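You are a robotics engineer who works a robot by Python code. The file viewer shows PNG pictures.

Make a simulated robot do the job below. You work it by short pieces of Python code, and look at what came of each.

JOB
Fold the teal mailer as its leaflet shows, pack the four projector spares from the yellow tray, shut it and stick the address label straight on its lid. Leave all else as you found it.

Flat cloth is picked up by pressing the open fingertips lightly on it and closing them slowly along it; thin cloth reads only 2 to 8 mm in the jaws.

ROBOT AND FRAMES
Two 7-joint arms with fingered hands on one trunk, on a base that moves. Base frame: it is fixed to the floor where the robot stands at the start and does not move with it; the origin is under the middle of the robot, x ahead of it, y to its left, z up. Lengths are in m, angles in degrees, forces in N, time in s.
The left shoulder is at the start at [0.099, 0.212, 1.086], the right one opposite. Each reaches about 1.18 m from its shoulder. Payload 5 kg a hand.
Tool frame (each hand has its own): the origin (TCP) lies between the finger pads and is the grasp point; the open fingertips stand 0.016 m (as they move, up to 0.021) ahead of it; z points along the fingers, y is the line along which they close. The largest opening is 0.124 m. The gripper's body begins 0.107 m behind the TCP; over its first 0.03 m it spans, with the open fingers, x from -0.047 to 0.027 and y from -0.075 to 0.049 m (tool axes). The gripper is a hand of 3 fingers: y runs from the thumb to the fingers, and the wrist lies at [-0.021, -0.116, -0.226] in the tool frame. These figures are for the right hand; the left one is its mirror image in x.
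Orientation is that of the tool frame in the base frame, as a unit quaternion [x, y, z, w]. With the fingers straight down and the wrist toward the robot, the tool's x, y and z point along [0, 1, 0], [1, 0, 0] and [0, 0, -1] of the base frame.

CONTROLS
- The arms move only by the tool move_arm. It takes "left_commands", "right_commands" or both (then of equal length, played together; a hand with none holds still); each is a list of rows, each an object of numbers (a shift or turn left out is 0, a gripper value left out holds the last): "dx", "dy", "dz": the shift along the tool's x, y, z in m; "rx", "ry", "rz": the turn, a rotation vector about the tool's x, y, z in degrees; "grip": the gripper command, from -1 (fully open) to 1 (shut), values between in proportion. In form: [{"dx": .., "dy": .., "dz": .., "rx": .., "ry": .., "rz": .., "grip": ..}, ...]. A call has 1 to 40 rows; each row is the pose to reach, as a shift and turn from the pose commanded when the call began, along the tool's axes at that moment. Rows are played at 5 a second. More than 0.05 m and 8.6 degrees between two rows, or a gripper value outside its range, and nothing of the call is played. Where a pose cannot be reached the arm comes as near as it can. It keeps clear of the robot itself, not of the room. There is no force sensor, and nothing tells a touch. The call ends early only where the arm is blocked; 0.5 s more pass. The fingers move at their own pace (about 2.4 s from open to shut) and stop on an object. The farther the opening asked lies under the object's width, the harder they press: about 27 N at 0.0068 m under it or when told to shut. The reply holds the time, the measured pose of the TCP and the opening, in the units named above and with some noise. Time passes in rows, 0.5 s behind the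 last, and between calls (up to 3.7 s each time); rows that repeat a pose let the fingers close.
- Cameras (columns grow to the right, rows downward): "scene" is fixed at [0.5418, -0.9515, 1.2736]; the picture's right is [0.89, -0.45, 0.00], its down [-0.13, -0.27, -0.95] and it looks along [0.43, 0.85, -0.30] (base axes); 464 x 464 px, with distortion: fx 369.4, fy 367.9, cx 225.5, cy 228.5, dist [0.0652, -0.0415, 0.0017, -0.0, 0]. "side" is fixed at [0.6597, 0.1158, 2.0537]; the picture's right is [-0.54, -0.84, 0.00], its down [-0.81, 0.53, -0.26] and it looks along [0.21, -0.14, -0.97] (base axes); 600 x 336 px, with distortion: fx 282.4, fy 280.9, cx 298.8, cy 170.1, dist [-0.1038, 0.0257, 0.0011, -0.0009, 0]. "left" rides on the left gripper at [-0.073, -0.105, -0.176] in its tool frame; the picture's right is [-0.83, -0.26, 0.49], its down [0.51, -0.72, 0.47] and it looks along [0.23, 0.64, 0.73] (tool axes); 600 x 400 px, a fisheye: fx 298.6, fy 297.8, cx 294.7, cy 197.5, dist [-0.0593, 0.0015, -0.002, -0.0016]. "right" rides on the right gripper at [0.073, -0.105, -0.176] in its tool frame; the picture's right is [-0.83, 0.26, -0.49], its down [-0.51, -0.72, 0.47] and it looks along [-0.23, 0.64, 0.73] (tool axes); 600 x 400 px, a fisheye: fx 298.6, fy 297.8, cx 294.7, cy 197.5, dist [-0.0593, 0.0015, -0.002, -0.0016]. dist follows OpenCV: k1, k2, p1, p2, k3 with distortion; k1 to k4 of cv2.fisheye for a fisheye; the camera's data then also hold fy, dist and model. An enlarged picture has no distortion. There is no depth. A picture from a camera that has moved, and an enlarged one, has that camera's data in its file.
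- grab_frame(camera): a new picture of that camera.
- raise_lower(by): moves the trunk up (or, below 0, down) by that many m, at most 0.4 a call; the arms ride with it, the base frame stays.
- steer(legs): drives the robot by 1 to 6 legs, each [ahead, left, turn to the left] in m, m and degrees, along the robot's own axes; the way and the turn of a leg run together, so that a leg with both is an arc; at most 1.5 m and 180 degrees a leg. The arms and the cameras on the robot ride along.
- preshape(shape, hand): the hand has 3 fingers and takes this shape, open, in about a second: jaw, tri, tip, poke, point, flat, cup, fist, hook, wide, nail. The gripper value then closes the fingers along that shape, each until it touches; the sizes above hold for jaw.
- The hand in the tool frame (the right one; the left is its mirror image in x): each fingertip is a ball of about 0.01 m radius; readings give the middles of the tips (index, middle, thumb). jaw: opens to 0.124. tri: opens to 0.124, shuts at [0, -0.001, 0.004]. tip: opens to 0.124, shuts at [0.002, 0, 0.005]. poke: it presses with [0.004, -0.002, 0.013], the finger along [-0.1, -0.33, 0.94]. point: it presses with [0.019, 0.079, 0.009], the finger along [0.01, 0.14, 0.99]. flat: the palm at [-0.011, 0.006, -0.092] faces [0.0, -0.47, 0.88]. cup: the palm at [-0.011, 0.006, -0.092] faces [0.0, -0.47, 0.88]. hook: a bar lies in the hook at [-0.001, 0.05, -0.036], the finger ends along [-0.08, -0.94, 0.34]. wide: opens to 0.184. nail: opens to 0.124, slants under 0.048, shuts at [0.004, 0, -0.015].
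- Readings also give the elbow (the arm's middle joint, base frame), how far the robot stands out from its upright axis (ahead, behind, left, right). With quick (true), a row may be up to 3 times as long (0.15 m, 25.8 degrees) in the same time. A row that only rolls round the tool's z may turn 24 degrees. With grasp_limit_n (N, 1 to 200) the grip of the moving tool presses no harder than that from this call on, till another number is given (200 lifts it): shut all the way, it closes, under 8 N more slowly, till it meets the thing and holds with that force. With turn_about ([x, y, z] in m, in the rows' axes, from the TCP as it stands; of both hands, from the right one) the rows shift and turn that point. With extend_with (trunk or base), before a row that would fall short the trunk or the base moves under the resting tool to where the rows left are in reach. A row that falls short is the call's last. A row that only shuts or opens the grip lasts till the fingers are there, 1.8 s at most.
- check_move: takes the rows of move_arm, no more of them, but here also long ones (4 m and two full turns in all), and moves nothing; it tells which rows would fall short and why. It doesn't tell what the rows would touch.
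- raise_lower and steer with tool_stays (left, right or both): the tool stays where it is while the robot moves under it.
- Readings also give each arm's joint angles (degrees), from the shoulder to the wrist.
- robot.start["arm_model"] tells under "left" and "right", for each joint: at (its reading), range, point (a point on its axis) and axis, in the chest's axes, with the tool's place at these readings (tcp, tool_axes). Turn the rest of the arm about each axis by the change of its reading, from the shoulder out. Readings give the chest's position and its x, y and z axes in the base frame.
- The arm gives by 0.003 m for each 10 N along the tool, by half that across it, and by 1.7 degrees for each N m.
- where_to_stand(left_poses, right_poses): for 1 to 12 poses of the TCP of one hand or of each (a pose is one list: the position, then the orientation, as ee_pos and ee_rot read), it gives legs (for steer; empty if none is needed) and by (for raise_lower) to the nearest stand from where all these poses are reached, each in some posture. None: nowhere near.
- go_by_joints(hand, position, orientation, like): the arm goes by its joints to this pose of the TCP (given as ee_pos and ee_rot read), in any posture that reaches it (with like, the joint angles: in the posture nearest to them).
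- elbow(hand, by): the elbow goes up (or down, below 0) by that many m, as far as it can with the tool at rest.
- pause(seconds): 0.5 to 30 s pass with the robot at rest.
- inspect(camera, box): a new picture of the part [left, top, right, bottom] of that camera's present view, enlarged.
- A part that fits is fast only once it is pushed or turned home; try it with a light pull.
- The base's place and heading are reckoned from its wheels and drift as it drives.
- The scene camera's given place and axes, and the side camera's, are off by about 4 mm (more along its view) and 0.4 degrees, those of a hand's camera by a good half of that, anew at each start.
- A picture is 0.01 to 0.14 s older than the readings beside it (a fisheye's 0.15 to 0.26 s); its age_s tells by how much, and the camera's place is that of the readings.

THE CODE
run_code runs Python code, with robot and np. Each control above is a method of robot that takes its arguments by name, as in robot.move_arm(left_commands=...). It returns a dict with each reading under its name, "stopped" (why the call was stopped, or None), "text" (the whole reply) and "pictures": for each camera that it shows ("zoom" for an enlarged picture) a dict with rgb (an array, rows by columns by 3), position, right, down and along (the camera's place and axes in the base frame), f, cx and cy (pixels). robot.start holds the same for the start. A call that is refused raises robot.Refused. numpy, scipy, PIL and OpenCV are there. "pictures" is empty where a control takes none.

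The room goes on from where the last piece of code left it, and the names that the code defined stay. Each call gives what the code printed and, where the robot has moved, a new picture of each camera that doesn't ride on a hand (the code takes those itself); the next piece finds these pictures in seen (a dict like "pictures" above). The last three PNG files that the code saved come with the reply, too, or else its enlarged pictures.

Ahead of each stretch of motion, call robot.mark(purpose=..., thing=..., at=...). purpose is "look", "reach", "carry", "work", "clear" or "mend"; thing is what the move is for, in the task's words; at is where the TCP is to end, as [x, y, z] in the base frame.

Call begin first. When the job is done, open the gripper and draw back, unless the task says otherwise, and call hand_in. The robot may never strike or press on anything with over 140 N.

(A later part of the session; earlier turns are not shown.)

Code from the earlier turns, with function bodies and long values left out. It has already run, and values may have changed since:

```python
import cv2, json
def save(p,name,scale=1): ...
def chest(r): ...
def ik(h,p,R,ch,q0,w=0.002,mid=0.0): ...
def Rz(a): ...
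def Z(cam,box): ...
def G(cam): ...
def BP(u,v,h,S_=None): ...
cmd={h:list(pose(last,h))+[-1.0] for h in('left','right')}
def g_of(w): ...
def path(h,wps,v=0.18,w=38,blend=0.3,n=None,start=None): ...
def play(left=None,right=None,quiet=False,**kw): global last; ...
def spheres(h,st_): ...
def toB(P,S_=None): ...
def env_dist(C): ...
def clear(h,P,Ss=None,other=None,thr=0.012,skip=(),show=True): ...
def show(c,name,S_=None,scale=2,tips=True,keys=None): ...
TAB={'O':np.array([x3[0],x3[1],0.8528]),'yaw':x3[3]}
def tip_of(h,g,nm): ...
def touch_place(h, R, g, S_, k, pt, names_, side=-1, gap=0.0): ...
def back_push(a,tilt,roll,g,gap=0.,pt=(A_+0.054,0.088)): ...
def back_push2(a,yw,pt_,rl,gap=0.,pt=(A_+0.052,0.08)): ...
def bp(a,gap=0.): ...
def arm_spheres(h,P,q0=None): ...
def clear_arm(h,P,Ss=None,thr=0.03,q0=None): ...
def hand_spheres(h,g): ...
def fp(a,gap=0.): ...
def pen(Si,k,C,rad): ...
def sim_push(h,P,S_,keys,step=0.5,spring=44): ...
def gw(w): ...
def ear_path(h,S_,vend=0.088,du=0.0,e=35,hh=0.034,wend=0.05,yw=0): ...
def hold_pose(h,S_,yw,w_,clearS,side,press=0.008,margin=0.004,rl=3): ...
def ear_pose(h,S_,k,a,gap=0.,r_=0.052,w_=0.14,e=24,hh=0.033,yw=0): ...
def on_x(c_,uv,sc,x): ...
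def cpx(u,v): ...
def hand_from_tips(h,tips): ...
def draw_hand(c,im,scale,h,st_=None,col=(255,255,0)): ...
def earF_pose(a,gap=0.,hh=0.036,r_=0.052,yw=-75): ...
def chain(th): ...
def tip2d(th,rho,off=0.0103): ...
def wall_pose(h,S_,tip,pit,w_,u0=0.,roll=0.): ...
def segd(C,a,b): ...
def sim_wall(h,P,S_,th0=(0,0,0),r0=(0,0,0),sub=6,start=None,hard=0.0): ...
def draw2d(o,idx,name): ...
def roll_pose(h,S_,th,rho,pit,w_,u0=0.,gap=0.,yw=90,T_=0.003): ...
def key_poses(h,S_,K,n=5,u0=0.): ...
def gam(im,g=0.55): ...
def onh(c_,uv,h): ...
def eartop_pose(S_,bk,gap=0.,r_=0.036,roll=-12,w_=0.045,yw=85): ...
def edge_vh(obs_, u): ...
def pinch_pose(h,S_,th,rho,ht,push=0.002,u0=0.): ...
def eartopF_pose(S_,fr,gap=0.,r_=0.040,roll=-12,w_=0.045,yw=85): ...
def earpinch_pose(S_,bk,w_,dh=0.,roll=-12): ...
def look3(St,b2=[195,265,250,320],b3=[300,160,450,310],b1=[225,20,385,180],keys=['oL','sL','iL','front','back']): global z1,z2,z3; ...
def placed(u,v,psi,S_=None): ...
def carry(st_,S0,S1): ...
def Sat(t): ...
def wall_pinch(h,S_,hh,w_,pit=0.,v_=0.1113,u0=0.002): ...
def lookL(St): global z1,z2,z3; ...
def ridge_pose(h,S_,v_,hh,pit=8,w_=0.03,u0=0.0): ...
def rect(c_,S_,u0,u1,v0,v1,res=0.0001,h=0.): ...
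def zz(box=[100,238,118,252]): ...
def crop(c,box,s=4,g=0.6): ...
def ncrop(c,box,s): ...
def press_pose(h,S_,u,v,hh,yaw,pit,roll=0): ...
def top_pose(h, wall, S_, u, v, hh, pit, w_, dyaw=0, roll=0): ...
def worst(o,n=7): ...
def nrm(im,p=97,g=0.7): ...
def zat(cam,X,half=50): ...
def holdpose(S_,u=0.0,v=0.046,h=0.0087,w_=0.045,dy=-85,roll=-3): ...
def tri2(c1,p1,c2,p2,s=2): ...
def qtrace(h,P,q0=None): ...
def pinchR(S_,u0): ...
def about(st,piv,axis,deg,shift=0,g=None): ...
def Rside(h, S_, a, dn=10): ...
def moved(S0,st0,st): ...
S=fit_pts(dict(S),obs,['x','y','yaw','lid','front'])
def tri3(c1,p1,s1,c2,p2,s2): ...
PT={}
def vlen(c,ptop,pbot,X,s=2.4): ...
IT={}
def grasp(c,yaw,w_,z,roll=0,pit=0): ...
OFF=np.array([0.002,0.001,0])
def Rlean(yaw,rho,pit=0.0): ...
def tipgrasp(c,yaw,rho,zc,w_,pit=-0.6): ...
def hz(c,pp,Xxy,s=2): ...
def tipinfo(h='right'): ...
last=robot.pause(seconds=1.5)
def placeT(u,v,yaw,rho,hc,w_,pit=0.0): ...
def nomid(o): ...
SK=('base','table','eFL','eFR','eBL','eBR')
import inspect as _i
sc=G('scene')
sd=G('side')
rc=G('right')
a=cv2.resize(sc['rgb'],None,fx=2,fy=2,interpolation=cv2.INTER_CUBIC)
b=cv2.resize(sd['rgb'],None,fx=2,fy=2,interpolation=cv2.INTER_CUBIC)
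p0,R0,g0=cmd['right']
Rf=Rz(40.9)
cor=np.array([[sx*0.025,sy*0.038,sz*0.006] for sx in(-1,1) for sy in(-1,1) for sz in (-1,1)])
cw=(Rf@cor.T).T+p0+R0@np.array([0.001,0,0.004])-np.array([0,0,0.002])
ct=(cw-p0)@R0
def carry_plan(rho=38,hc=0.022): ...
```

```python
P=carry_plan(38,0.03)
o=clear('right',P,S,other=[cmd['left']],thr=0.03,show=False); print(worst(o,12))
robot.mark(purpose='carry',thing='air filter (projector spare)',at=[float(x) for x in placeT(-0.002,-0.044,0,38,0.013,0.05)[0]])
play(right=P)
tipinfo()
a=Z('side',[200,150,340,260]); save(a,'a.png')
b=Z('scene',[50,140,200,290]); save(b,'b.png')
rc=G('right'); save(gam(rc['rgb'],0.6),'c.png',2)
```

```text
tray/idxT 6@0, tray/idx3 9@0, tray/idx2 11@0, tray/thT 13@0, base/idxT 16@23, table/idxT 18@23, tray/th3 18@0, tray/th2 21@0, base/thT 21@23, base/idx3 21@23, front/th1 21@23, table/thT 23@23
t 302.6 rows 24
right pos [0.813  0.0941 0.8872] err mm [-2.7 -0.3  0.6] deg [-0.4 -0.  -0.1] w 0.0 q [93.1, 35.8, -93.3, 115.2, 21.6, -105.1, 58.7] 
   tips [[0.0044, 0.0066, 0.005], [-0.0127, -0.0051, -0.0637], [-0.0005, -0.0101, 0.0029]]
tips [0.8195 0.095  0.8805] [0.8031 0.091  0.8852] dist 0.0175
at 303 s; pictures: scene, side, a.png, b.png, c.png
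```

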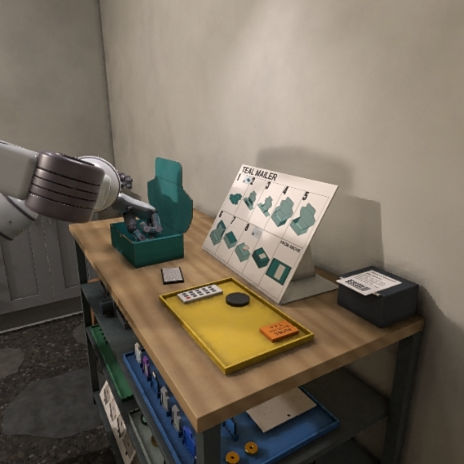

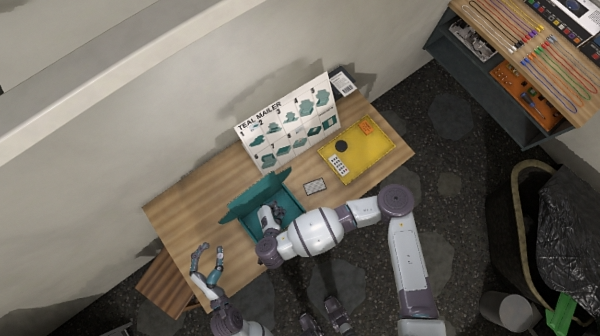

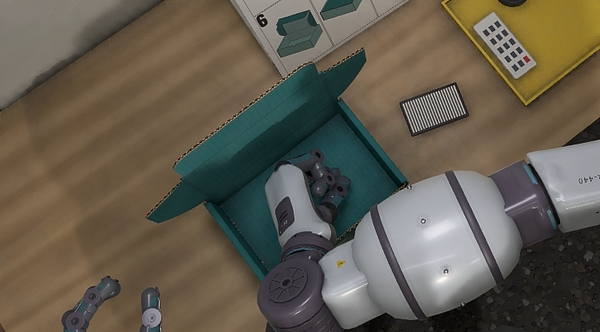

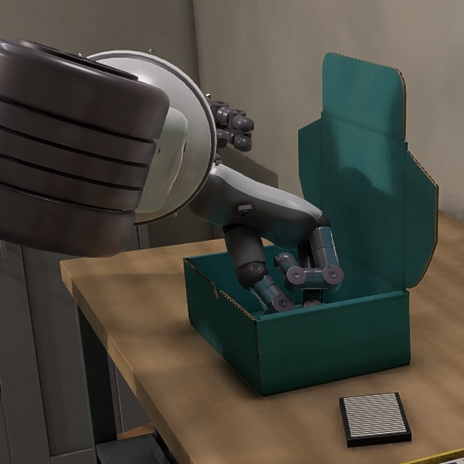

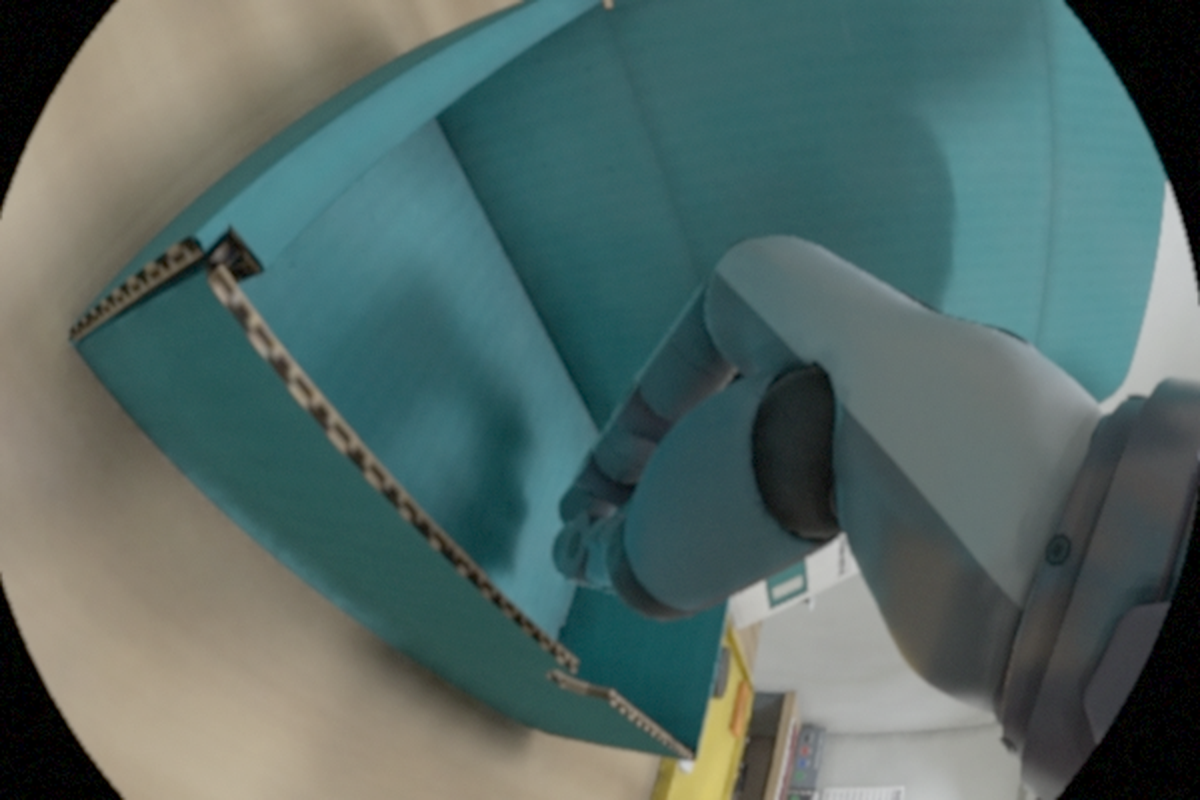

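```python
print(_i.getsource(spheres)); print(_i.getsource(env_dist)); print(TAB, PT if 'PT' in globals() else None)
a=Z('right',[260,220,350,310]); save(gam(a['rgb'],0.6),'a.png',2)
zs=Z('side',[285,165,345,205]); save(zs,'b.png',2)
zc=Z('scene',[145,250,205,300]); save(zc,'c.png',2)
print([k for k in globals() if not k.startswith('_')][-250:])
```

```text
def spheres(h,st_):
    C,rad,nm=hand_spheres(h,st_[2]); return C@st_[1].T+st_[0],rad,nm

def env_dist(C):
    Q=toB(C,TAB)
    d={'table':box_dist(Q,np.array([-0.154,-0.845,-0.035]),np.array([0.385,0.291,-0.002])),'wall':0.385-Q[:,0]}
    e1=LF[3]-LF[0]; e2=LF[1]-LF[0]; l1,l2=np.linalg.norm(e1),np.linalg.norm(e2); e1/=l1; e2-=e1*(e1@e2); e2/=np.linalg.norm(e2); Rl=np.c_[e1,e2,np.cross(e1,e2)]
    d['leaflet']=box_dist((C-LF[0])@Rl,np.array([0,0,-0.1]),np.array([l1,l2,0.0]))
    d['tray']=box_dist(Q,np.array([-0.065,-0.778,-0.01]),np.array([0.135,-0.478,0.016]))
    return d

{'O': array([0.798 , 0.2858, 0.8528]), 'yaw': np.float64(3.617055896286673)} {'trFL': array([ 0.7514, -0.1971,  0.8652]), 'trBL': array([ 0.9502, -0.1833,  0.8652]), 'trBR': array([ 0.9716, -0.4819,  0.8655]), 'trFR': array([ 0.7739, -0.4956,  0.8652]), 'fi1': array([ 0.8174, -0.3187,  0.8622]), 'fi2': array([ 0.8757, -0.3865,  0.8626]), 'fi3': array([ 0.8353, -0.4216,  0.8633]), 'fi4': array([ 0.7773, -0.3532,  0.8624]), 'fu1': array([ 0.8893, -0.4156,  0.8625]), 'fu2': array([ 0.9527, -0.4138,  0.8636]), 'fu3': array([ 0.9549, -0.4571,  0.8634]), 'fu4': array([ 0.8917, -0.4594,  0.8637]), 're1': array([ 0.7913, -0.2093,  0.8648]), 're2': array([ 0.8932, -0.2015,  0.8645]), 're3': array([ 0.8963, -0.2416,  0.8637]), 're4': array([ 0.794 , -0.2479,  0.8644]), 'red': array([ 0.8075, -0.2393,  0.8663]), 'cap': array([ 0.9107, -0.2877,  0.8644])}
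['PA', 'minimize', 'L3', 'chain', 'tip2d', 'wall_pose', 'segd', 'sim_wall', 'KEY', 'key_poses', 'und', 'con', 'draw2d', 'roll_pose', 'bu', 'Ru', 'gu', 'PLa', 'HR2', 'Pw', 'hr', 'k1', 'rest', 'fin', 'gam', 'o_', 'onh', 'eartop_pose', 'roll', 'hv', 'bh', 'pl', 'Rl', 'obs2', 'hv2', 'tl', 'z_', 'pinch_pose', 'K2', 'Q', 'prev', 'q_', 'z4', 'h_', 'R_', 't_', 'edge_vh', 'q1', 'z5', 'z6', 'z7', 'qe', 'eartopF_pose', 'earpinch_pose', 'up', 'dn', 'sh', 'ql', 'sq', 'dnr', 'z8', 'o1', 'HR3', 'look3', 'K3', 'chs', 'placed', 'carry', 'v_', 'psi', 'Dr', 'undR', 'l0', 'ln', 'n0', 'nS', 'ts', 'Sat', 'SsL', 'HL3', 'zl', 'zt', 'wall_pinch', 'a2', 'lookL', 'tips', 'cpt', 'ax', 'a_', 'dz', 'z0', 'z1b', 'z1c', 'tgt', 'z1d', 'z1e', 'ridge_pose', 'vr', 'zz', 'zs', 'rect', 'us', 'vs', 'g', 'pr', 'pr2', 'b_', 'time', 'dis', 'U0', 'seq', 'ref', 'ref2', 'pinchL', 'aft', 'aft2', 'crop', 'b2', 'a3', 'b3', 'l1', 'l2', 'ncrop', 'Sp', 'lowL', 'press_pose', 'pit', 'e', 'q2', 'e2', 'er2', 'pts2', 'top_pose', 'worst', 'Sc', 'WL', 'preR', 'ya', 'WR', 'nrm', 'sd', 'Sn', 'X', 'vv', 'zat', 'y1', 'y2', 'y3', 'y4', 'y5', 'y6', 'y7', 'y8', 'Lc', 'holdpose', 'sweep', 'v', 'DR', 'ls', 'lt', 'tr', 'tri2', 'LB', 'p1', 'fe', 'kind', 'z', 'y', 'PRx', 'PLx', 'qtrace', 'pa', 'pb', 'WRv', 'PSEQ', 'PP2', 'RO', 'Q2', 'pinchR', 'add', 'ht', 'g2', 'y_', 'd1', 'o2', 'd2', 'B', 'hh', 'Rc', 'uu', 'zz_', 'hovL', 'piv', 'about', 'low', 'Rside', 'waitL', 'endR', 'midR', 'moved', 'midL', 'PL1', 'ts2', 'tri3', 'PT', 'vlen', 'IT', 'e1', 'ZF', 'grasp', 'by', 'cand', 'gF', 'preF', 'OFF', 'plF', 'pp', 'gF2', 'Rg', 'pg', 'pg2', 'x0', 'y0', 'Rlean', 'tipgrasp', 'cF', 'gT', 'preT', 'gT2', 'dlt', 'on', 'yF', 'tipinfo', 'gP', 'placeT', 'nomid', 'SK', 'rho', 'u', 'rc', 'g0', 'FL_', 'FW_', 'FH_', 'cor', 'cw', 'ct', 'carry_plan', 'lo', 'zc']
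at 303 s; pictures: a.png, b.png, c.png
```

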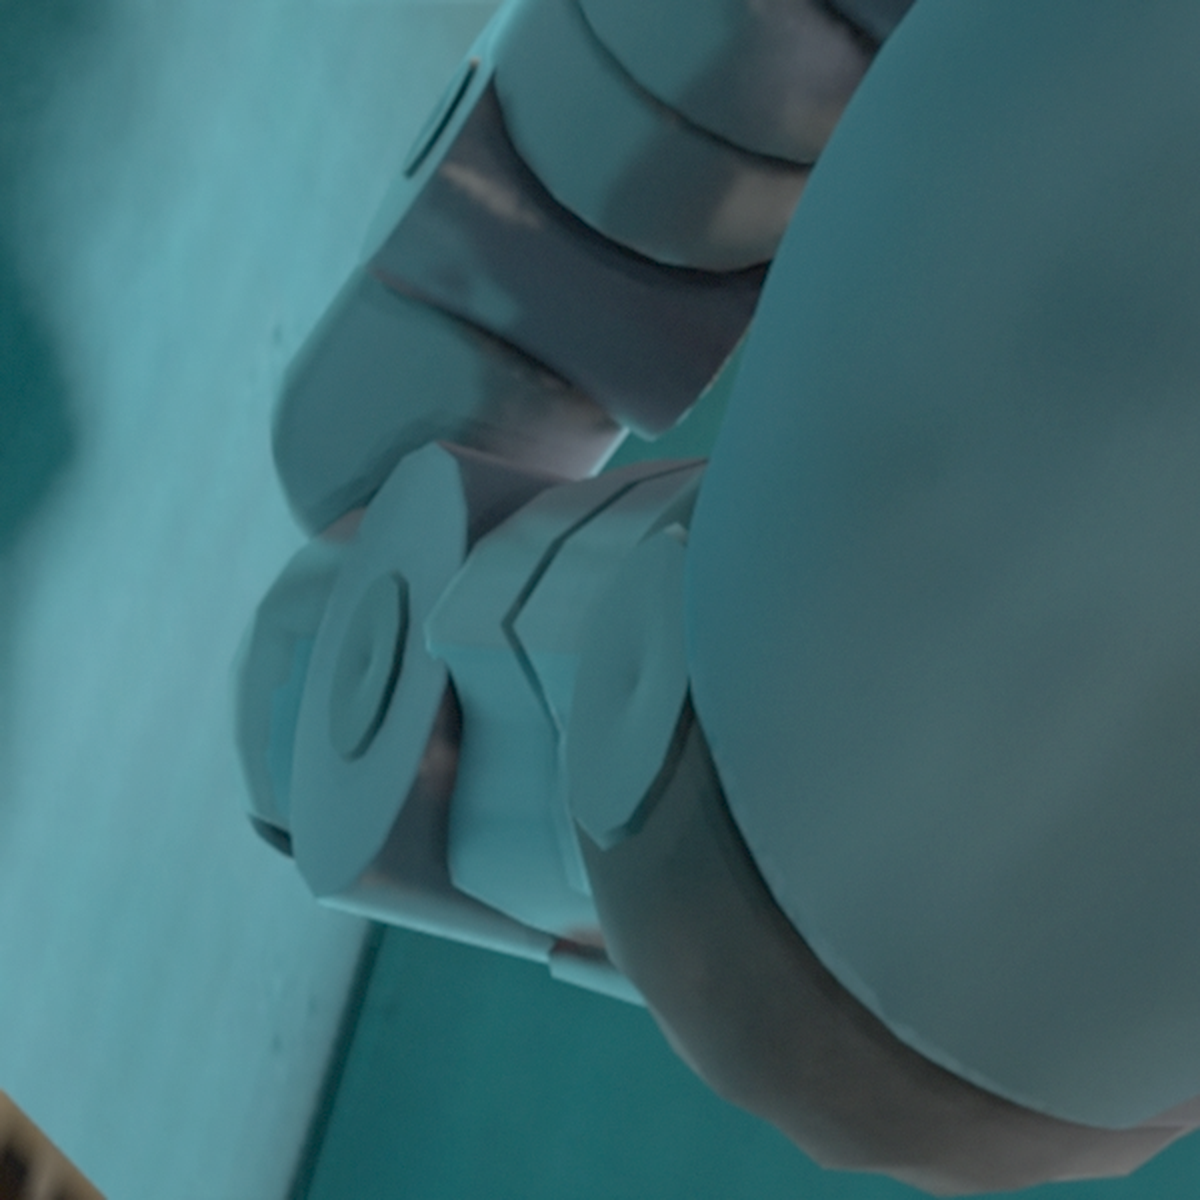

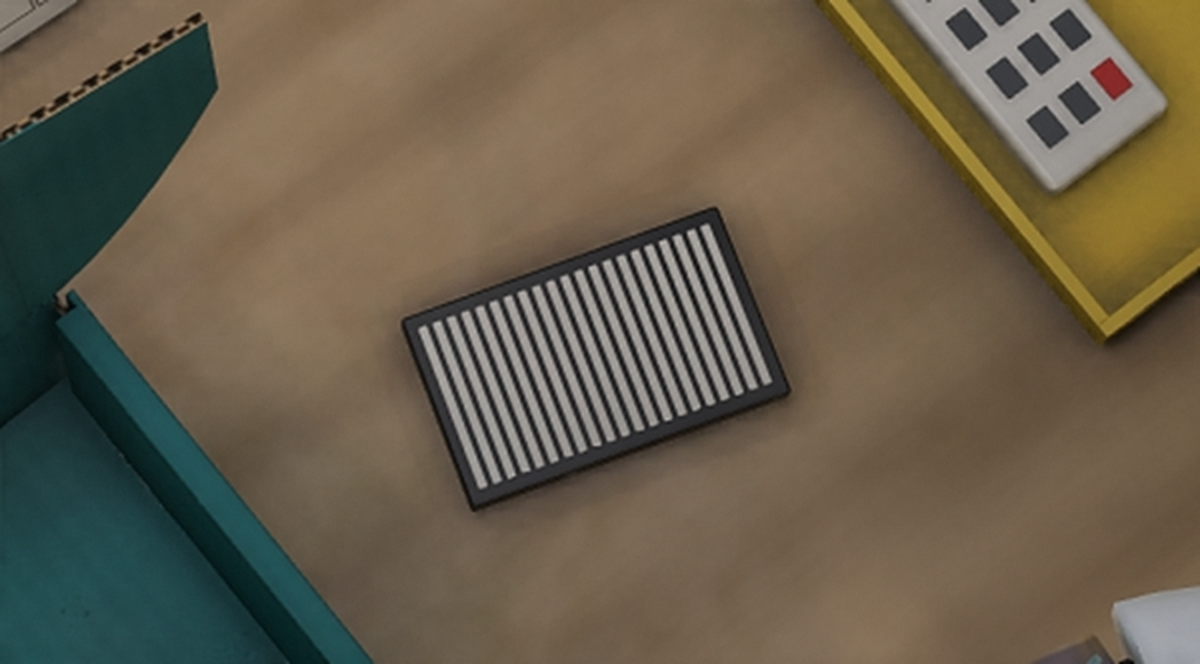

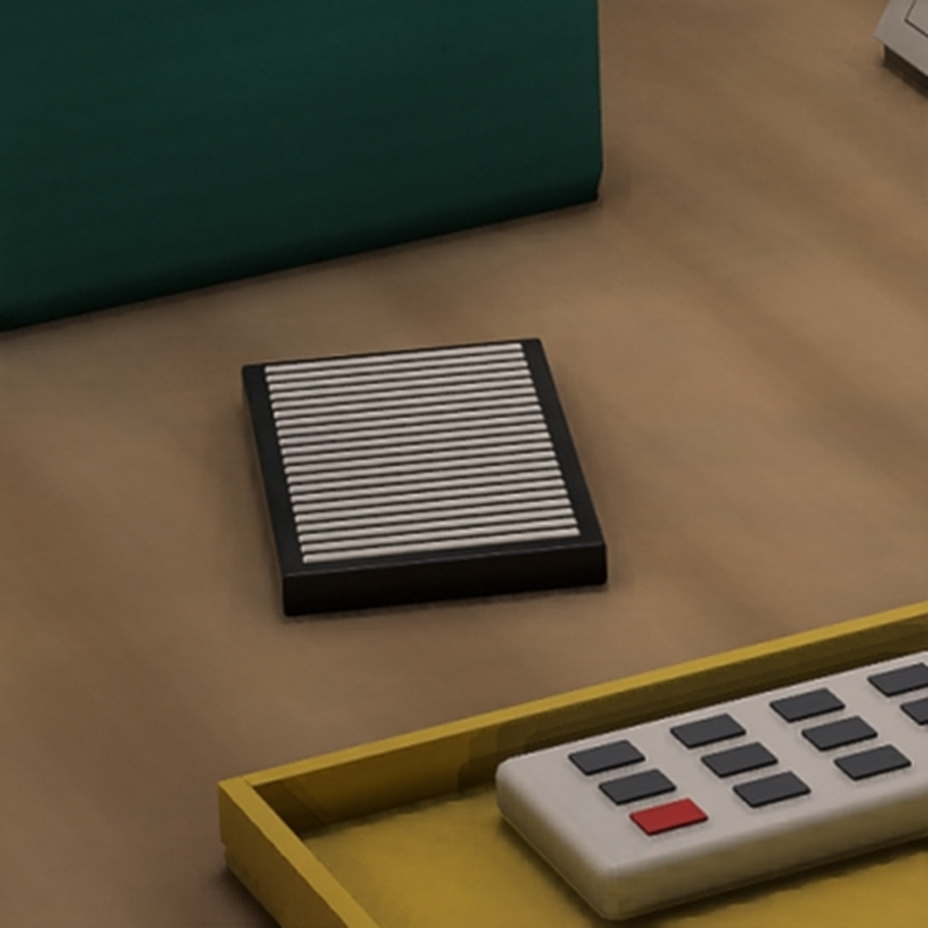

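```python
F4=[tri3(zs,a_,2,zc,b_,2) for a_,b_ in [((402,320),(540,339)),((717,207),(606,544)),((790,392),(283,577)),((473,511),(242,366))]]
print(F4)
print(SK if 'SK' in globals() else None)
```

```text
[(array([ 0.8587, -0.0462,  0.8584]), np.float64(0.000541166068077766)), (array([ 0.8381, -0.1329,  0.8587]), np.float64(0.00075163787336235)), (array([ 0.7864, -0.1204,  0.8586]), np.float64(0.0004423316052920318)), (array([ 0.8065, -0.0334,  0.8583]), np.float64(0.0011808026557699467))]
('base', 'table', 'eFL', 'eFR', 'eBL', 'eBR')
at 303 s; pictures: none, as the robot has not moved
```

```python
Fc=np.mean([f_[0] for f_ in F4],axis=0); cF=Fc[:2]+np.array(OFF)[:2]
yF=np.degrees(np.arctan2(*((F4[0][0]-F4[1][0]+F4[3][0]-F4[2][0])[[1,0]])))
print(cF,yF)
ZT=0.8602
gF=tipgrasp(cF,yF,64,ZT,0.103,-0.5)
hovF=(gF[0]+np.array([0,0,0.012]),gF[1],gF[2])
p0,R0,g0=cmd['right']
w1=(p0+np.array([-0.004,0,0.085]),R0,g_of(0.04))
w2=tipgrasp(cF+np.array([-0.012,0.03]),yF-12,58,0.965,0.103)
w3=tipgrasp(cF,yF,64,0.90,0.103,-0.5)
P=path('right',[w1,w2,w3,hovF],v=0.2,w=38,blend=0.35)
o=clear('right',P,S,other=[cmd['left']],thr=0.03,show=False); print(len(P),worst(o,14))
Q,E=qtrace('right',P); print(np.round(Q[::3]),E.max(), np.round(np.abs(np.diff(Q,axis=0)).max(0)))
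print(worst(clear('right',[gF],S,thr=0.03,show=False),14))
for u,v,yw,rho in [(0.035,-0.025,90,38),(0.035,-0.025,90,32),(0.035,-0.025,80,38),(0.035,-0.03,85,42)]:
    e=placeT(u,v,yw,rho,0.012,0.10); print(u,v,yw,rho,worst(clear('right',[e],S,thr=0.03,show=False),10)); print(np.round(qtrace('right',[e],Q[-1])[0][-1]))
```

```text
[ 0.8244 -0.0822] 76.83312390540013
17 table/idxT 5@16, table/idx3 8@16, oR/mid1 9@15, oR/mid2 9@15, sR/mid1 9@15, sR/mid2 9@15, eFR/mid1 9@16, eFR/mid2 9@16, table/idx2 10@16, table/thT 13@16, oR/idx2 14@13, sR/idx2 14@13, oR/idx1 15@14, sR/idx1 15@14
[[  95.   36.  -94.  116.   23. -105.   59.]
 [ 104.   37.  -98.  119.   31. -106.   61.]
 [ 108.   45. -104.  127.   23.  -94.   51.]
 [ 111.   58. -111.  132.    9.  -73.   37.]
 [ 112.   72. -116.  132.   -2.  -45.   24.]
 [  97.   76. -111.  120.  -38.  -23.   41.]] 1.3067860737575492e-05 [ 7.  5.  3.  5. 17. 10.  9.]
table/idxT -7@0, table/idx3 -4@0, table/idx2 -2@0, table/thT 1@0, table/th3 7@0, oR/mid1 9@0, oR/mid2 9@0, eFR/mid1 9@0, eFR/mid2 9@0, table/th2 10@0, table/idx1 12@0, table/midT 15@0, iR/mid1 16@0, iR/mid2 16@0
0.035 -0.025 90 38 base/idxT -2@0, table/idxT -0@0, base/thT 3@0, base/idx3 5@0, iR/th2 5@0, table/thT 5@0, table/idx3 7@0, eBR/th2 9@0, iR/th3 9@0, iR/th1 10@0
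[ 128.   45. -140.  111.  -16.   -5.   54.]
0.035 -0.025 90 32 base/idxT -2@0, table/idxT 0@0, base/thT 3@0, iR/th2 5@0, table/thT 5@0, base/idx3 6@0, table/idx3 8@0, eBR/th2 9@0, iR/th3 9@0, iR/th1 10@0
[ 100.   55. -100.  109.   82.  -26.  -54.]
0.035 -0.025 80 38 base/idxT -2@0, table/idxT -0@0, base/thT 3@0, base/idx3 5@0, table/thT 5@0, back/midT 6@0, table/idx3 7@0, iR/th2 8@0, back/mid3 9@0, base/idx2 10@0
[ 127.   45. -138.  114.    0.  -16.   44.]
0.035 -0.03 85 42 base/idxT -3@0, table/idxT -1@0, iR/th2 2@0, base/thT 3@0, base/idx3 4@0, table/thT 5@0, iR/th3 5@0, table/idx3 6@0, eBR/th2 6@0, iR/thT 7@0
[ 125.   48. -137.  114.  -10.  -14.   45.]
at 303 s; pictures: none, as the robot has not moved
```

```python
robot.mark(purpose='mend',thing='air filter (slipped onto the table)',at=[float(x) for x in gF[0]])
play(right=P)
T=tipinfo()
rc=G('right'); save(gam(rc['rgb'],0.6),'a.png',2)
z1=Z('scene',[120,220,230,330]); save(z1,'b.png',2)
z2=Z('side',[270,155,360,215]); save(z2,'c.png',2)
print('mid',(T[0]+T[2])/2, cF)
```

```text
t 306.5 rows 17
right pos [ 0.8211 -0.0803  0.8761] err mm [-0.2  1.2  1.2] deg [0.3 0.1 0.2] w 0.1018 q [87.5, 75.9, -100.6, 119.3, -36.6, -22.0, 37.3] 
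   tips [[0.0005, 0.061, 0.0054], [-0.0114, -0.004, -0.057], [0.0004, -0.0618, 0.0039]]
tips [ 0.8393 -0.0219  0.8731] [ 0.8105 -0.1413  0.8742] dist 0.1228
mid [ 0.8249 -0.0816  0.8736] [ 0.8244 -0.0822]
at 306 s; pictures: scene, side, a.png, b.png, c.png
```

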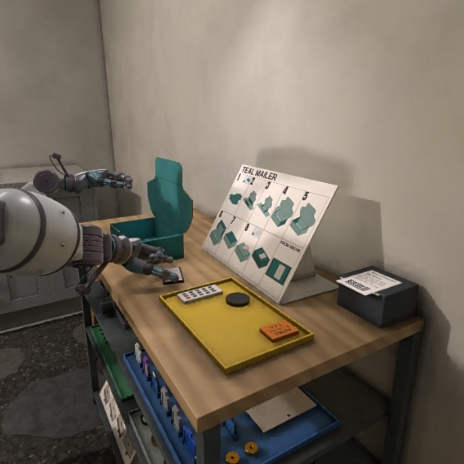

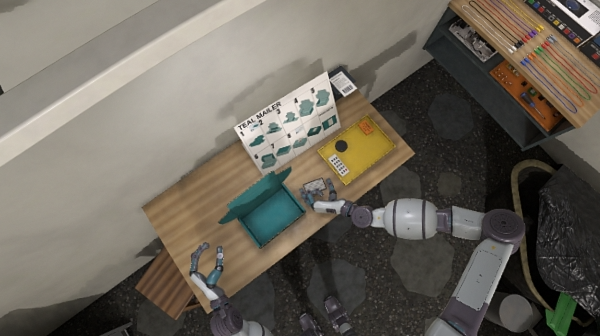

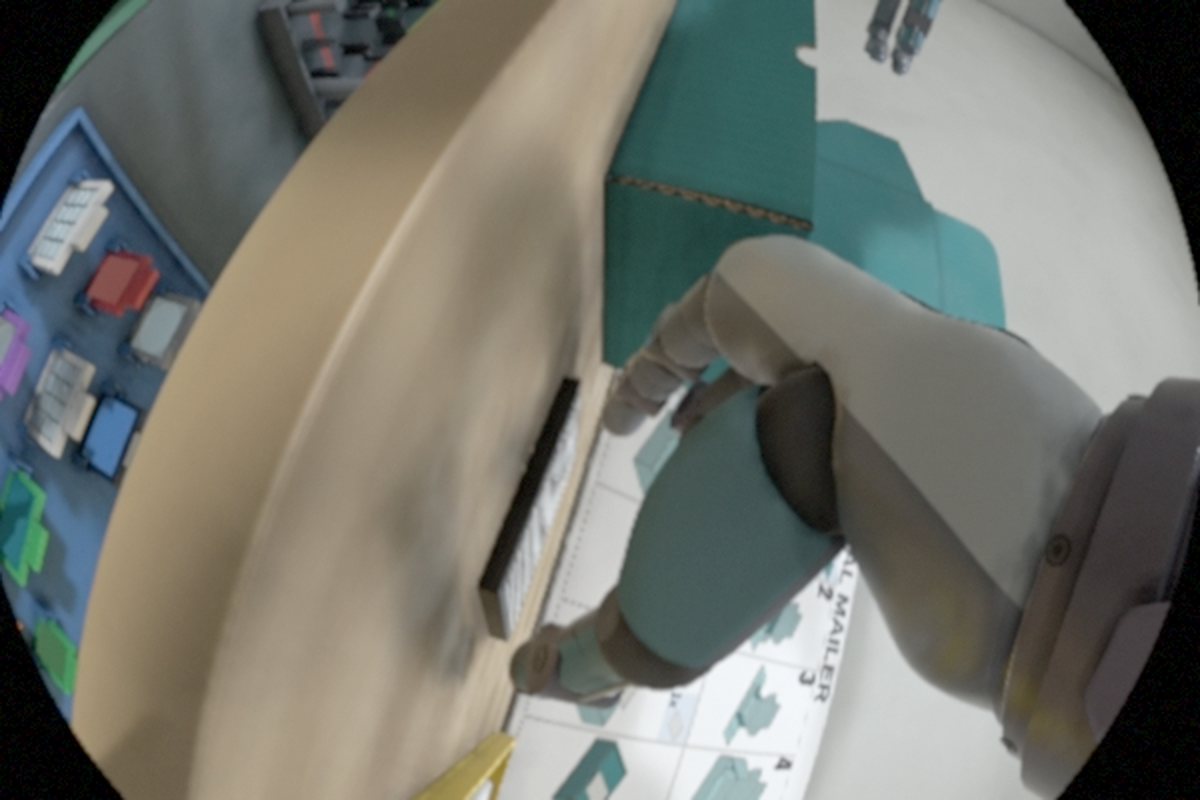

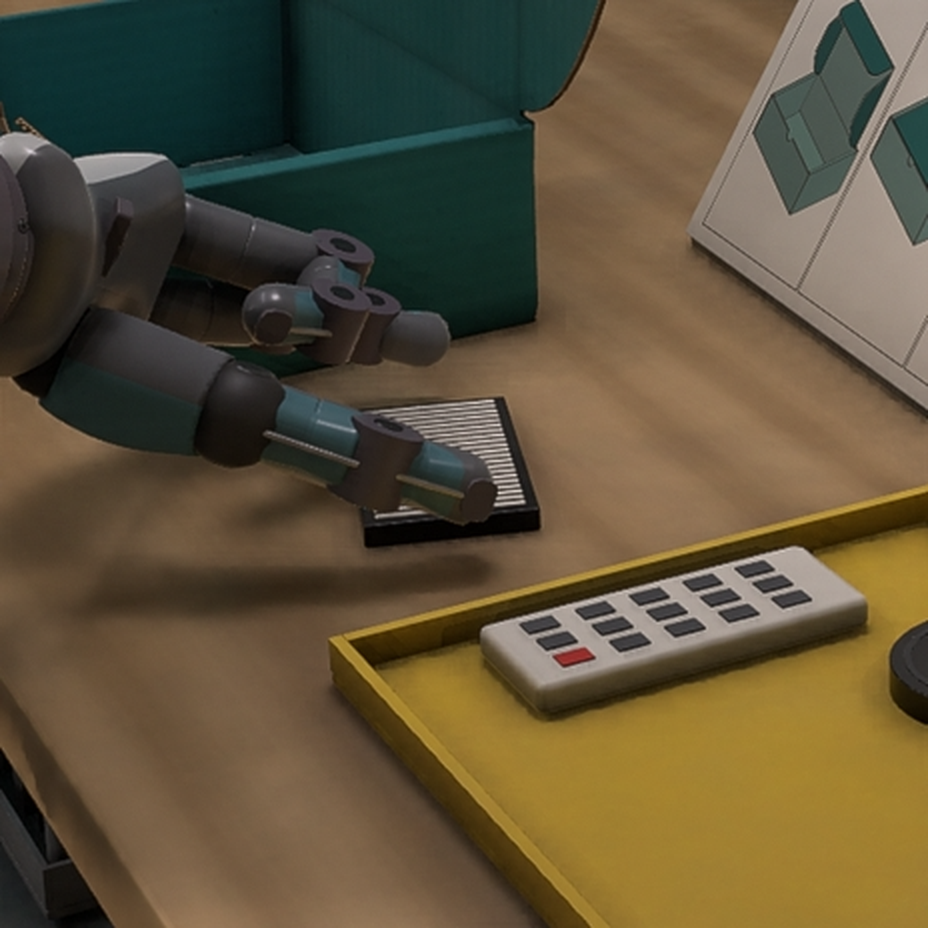

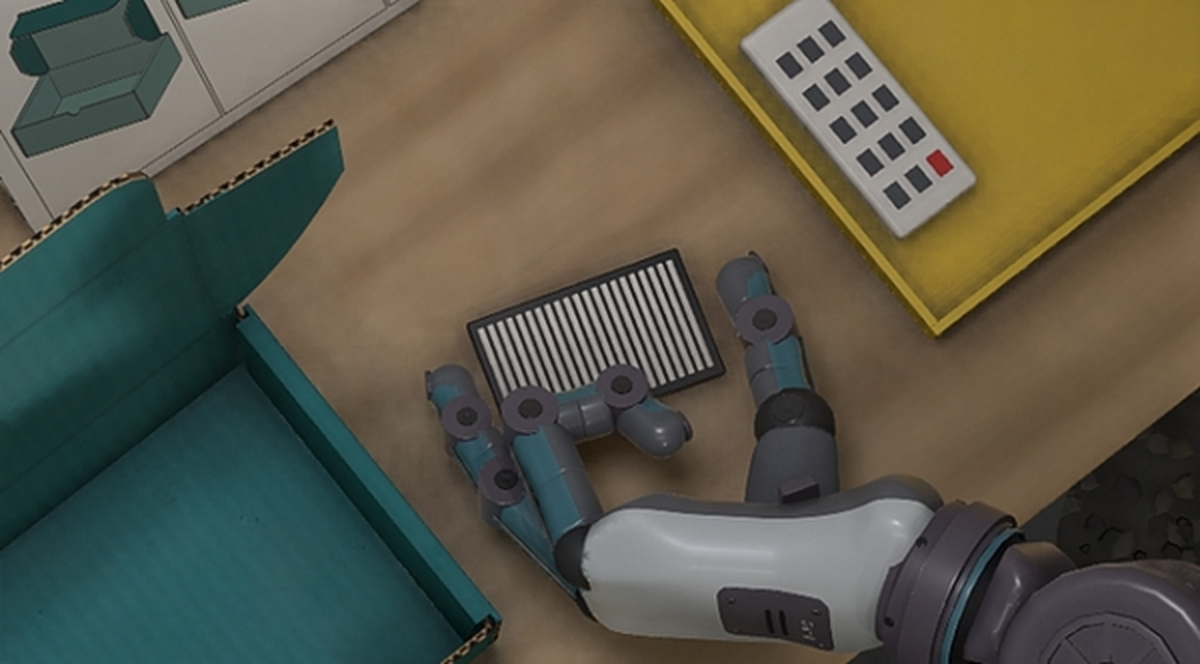

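```python
ZT=0.8597
gF=tipgrasp(cF+np.array([-0.0003,-0.0005]),yF,64,ZT,0.10,-0.5)
mid=((hovF[0]+gF[0])/2-np.array([0,0,0.002]),gF[1],hovF[2])
play(right=[mid,(gF[0],gF[1],hovF[2]),(gF[0],gF[1],1.0)],grasp_limit_n=2)
T=tipinfo()
za=Z('right',[225,165,335,345]); save(gam(za['rgb'],0.6),'a.png',2)
z2=Z('side',[285,165,345,205]); save(z2,'c.png',2)
```

```text
t 308.5 rows 3
right pos [ 0.8217 -0.0809  0.8631] err mm [0.7 1.1 0.7] deg [ 0.2  0.1 -0. ] w 0.0851 q [85.2, 75.3, -99.6, 118.2, -39.7, -22.2, 39.7] 
   tips [[0.0001, 0.0504, 0.0053], [-0.0117, -0.004, -0.0605], [-0.0004, -0.0565, 0.0039]]
tips [ 0.8378 -0.0329  0.8604] [ 0.8124 -0.1368  0.862 ] dist 0.1069
at 309 s; pictures: scene, side, a.png, c.png
```

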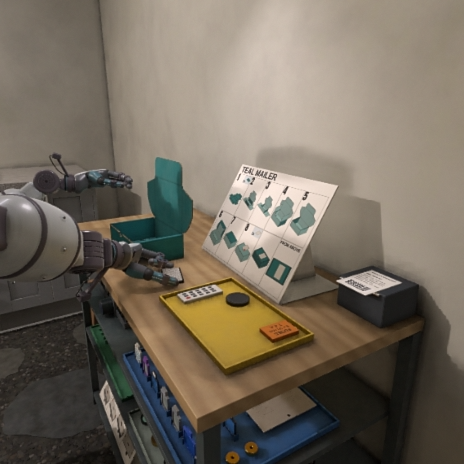

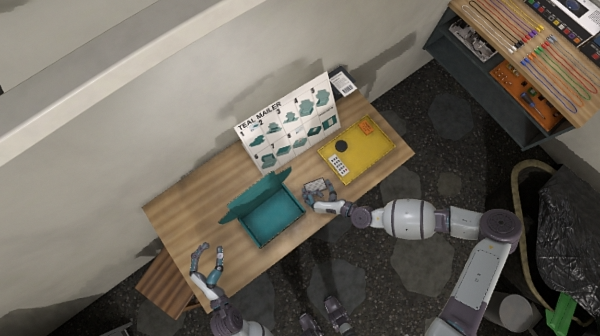

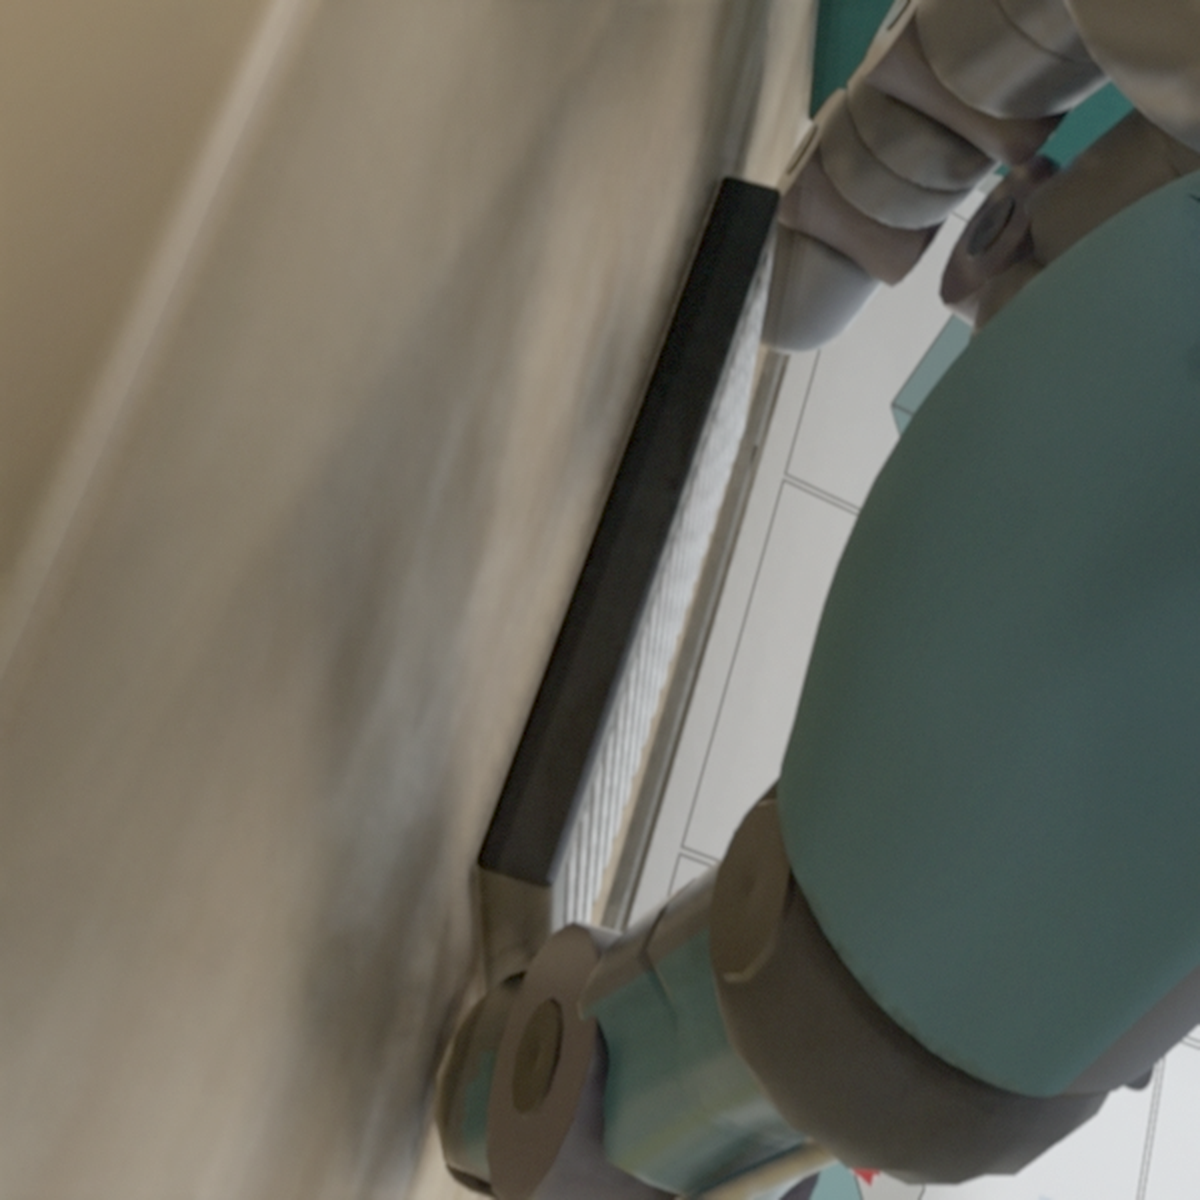

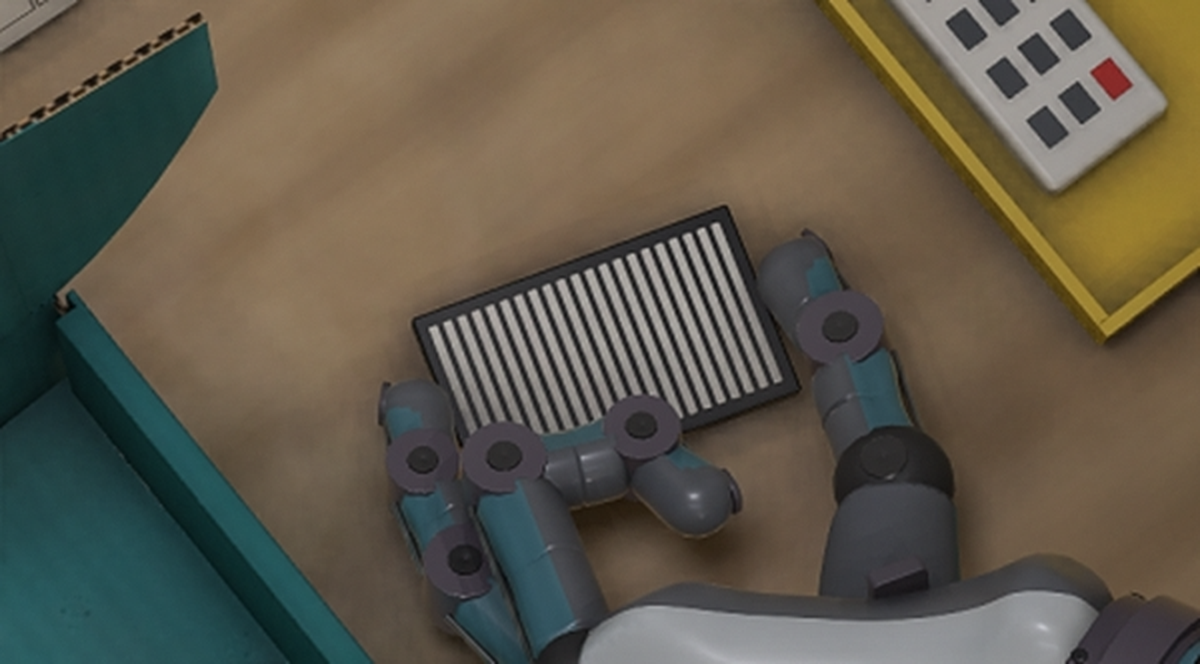

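```python
cc=cF+np.array([-0.0003,-0.0005])
def tg(dz,pit): 
    a=tipgrasp(cc,yF,64,ZT+dz,0.1,pit); return (a[0],a[1],1.0)
play(right=[tg(-0.004,0.2),tg(-0.0075,0.8)],grasp_limit_n=2)
T=tipinfo()
za=Z('right',[225,165,335,345]); save(gam(za['rgb'],0.6),'a.png',2)
```

```text
t 309.2 rows 2
right pos [ 0.8214 -0.0815  0.8581] err mm [0.4 0.6 3.2] deg [-0.1 -0.2 -0.1] w 0.0831 q [83.1, 75.0, -98.1, 117.6, -43.5, -22.5, 43.1] 
   tips [[-0.001, 0.0508, 0.0044], [-0.0124, -0.0043, -0.0608], [-0.0034, -0.0557, 0.003]]
tips [ 0.8373 -0.033   0.8577] [ 0.8127 -0.1367  0.8592] dist 0.1065
at 309 s; pictures: scene, side, a.png
```

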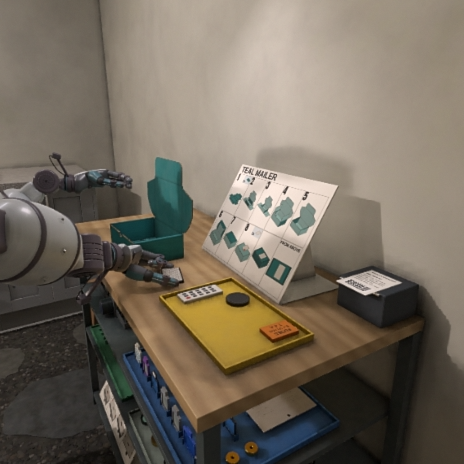

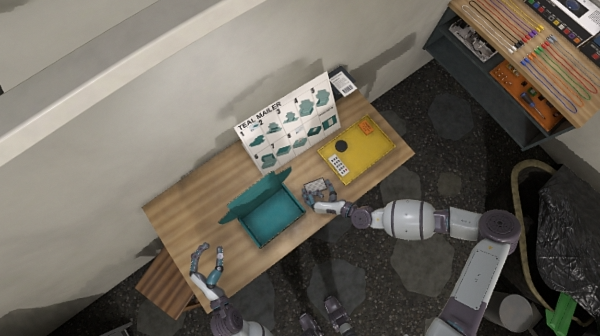

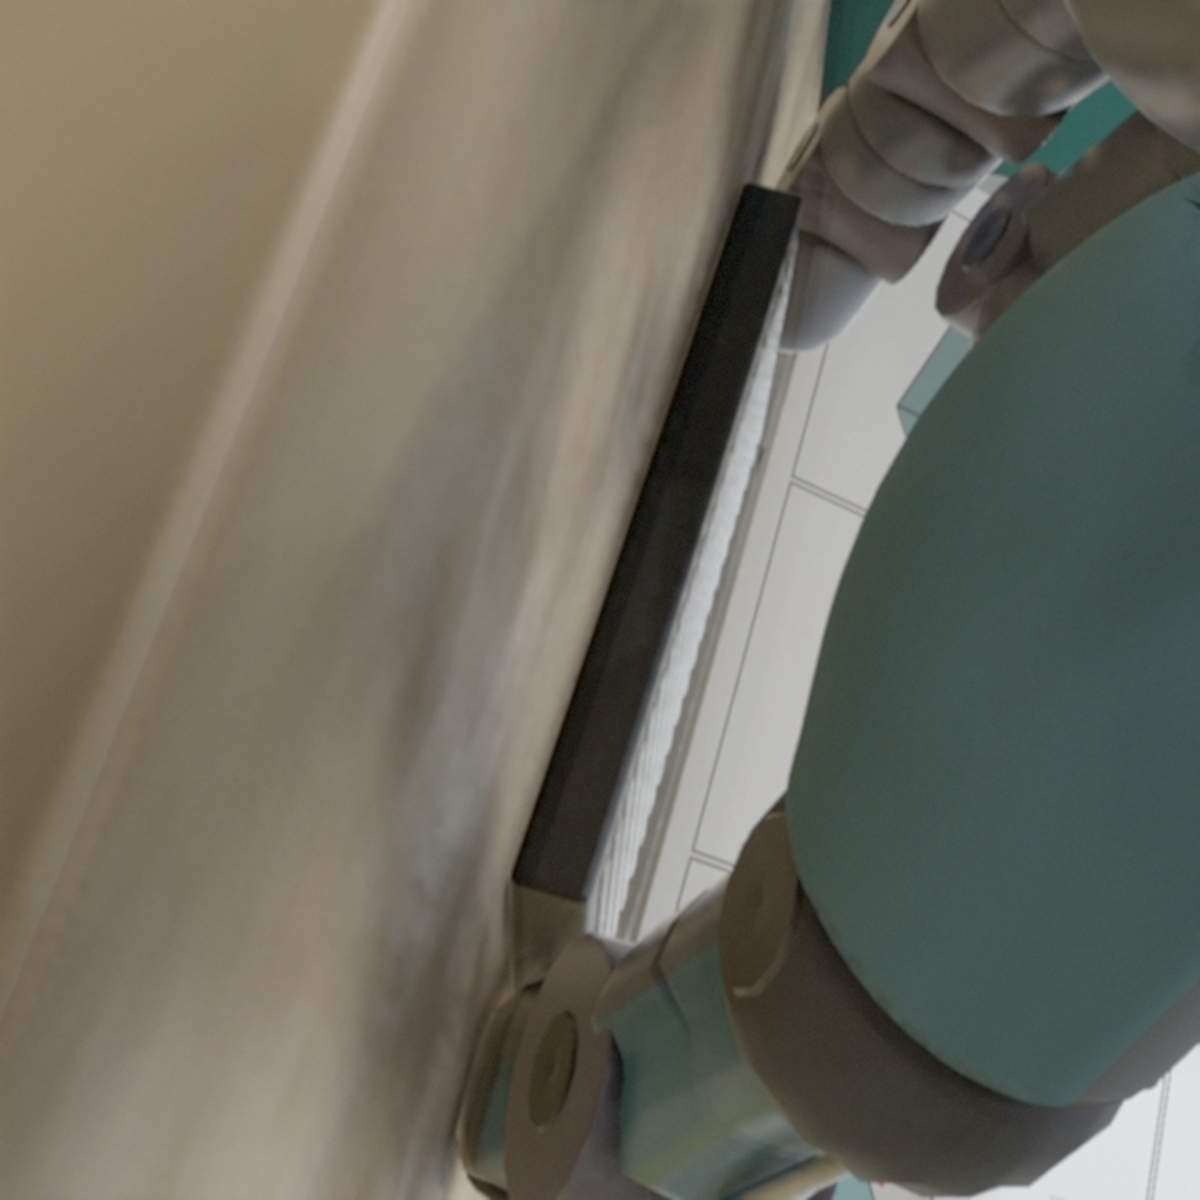

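```python
play(right=[tg(-0.0105,1.0),tg(-0.0105,1.0)],grasp_limit_n=2); T=tipinfo()
play(right=[tg(-0.003,0.5),tg(0.004,0.0),tg(0.012,-0.3)],grasp_limit_n=2); T=tipinfo()
zb=Z('right',[225,165,335,345]); save(gam(zb['rgb'],0.6),'a.png',2)
```

```text
t 309.7 rows 2
right pos [ 0.8206 -0.0822  0.8568] err mm [-0.4 -0.1  4.9] deg [ 0.1 -0.4 -0.2] w 0.0826 q [82.1, 75.0, -97.4, 117.4, -45.0, -22.7, 44.7] 
   tips [[-0.001, 0.0508, 0.0044], [-0.0124, -0.0043, -0.0608], [-0.0055, -0.0559, 0.0025]]
tips [ 0.8366 -0.0338  0.8569] [ 0.8122 -0.1377  0.8595] dist 0.1068
t 310.6 rows 3
right pos [ 0.8204 -0.0819  0.8739] err mm [-0.6  0.1 -0.5] deg [ 0.1 -0.2 -0. ] w 0.0831 q [85.6, 76.0, -98.9, 119.2, -37.5, -22.0, 37.8] 
   tips [[0.0018, 0.0507, 0.0041], [-0.0124, -0.0043, -0.0608], [-0.0006, -0.0563, 0.0028]]
tips [ 0.8348 -0.0332  0.8704] [ 0.8102 -0.1373  0.8733] dist 0.107
at 311 s; pictures: scene, side, a.png
```

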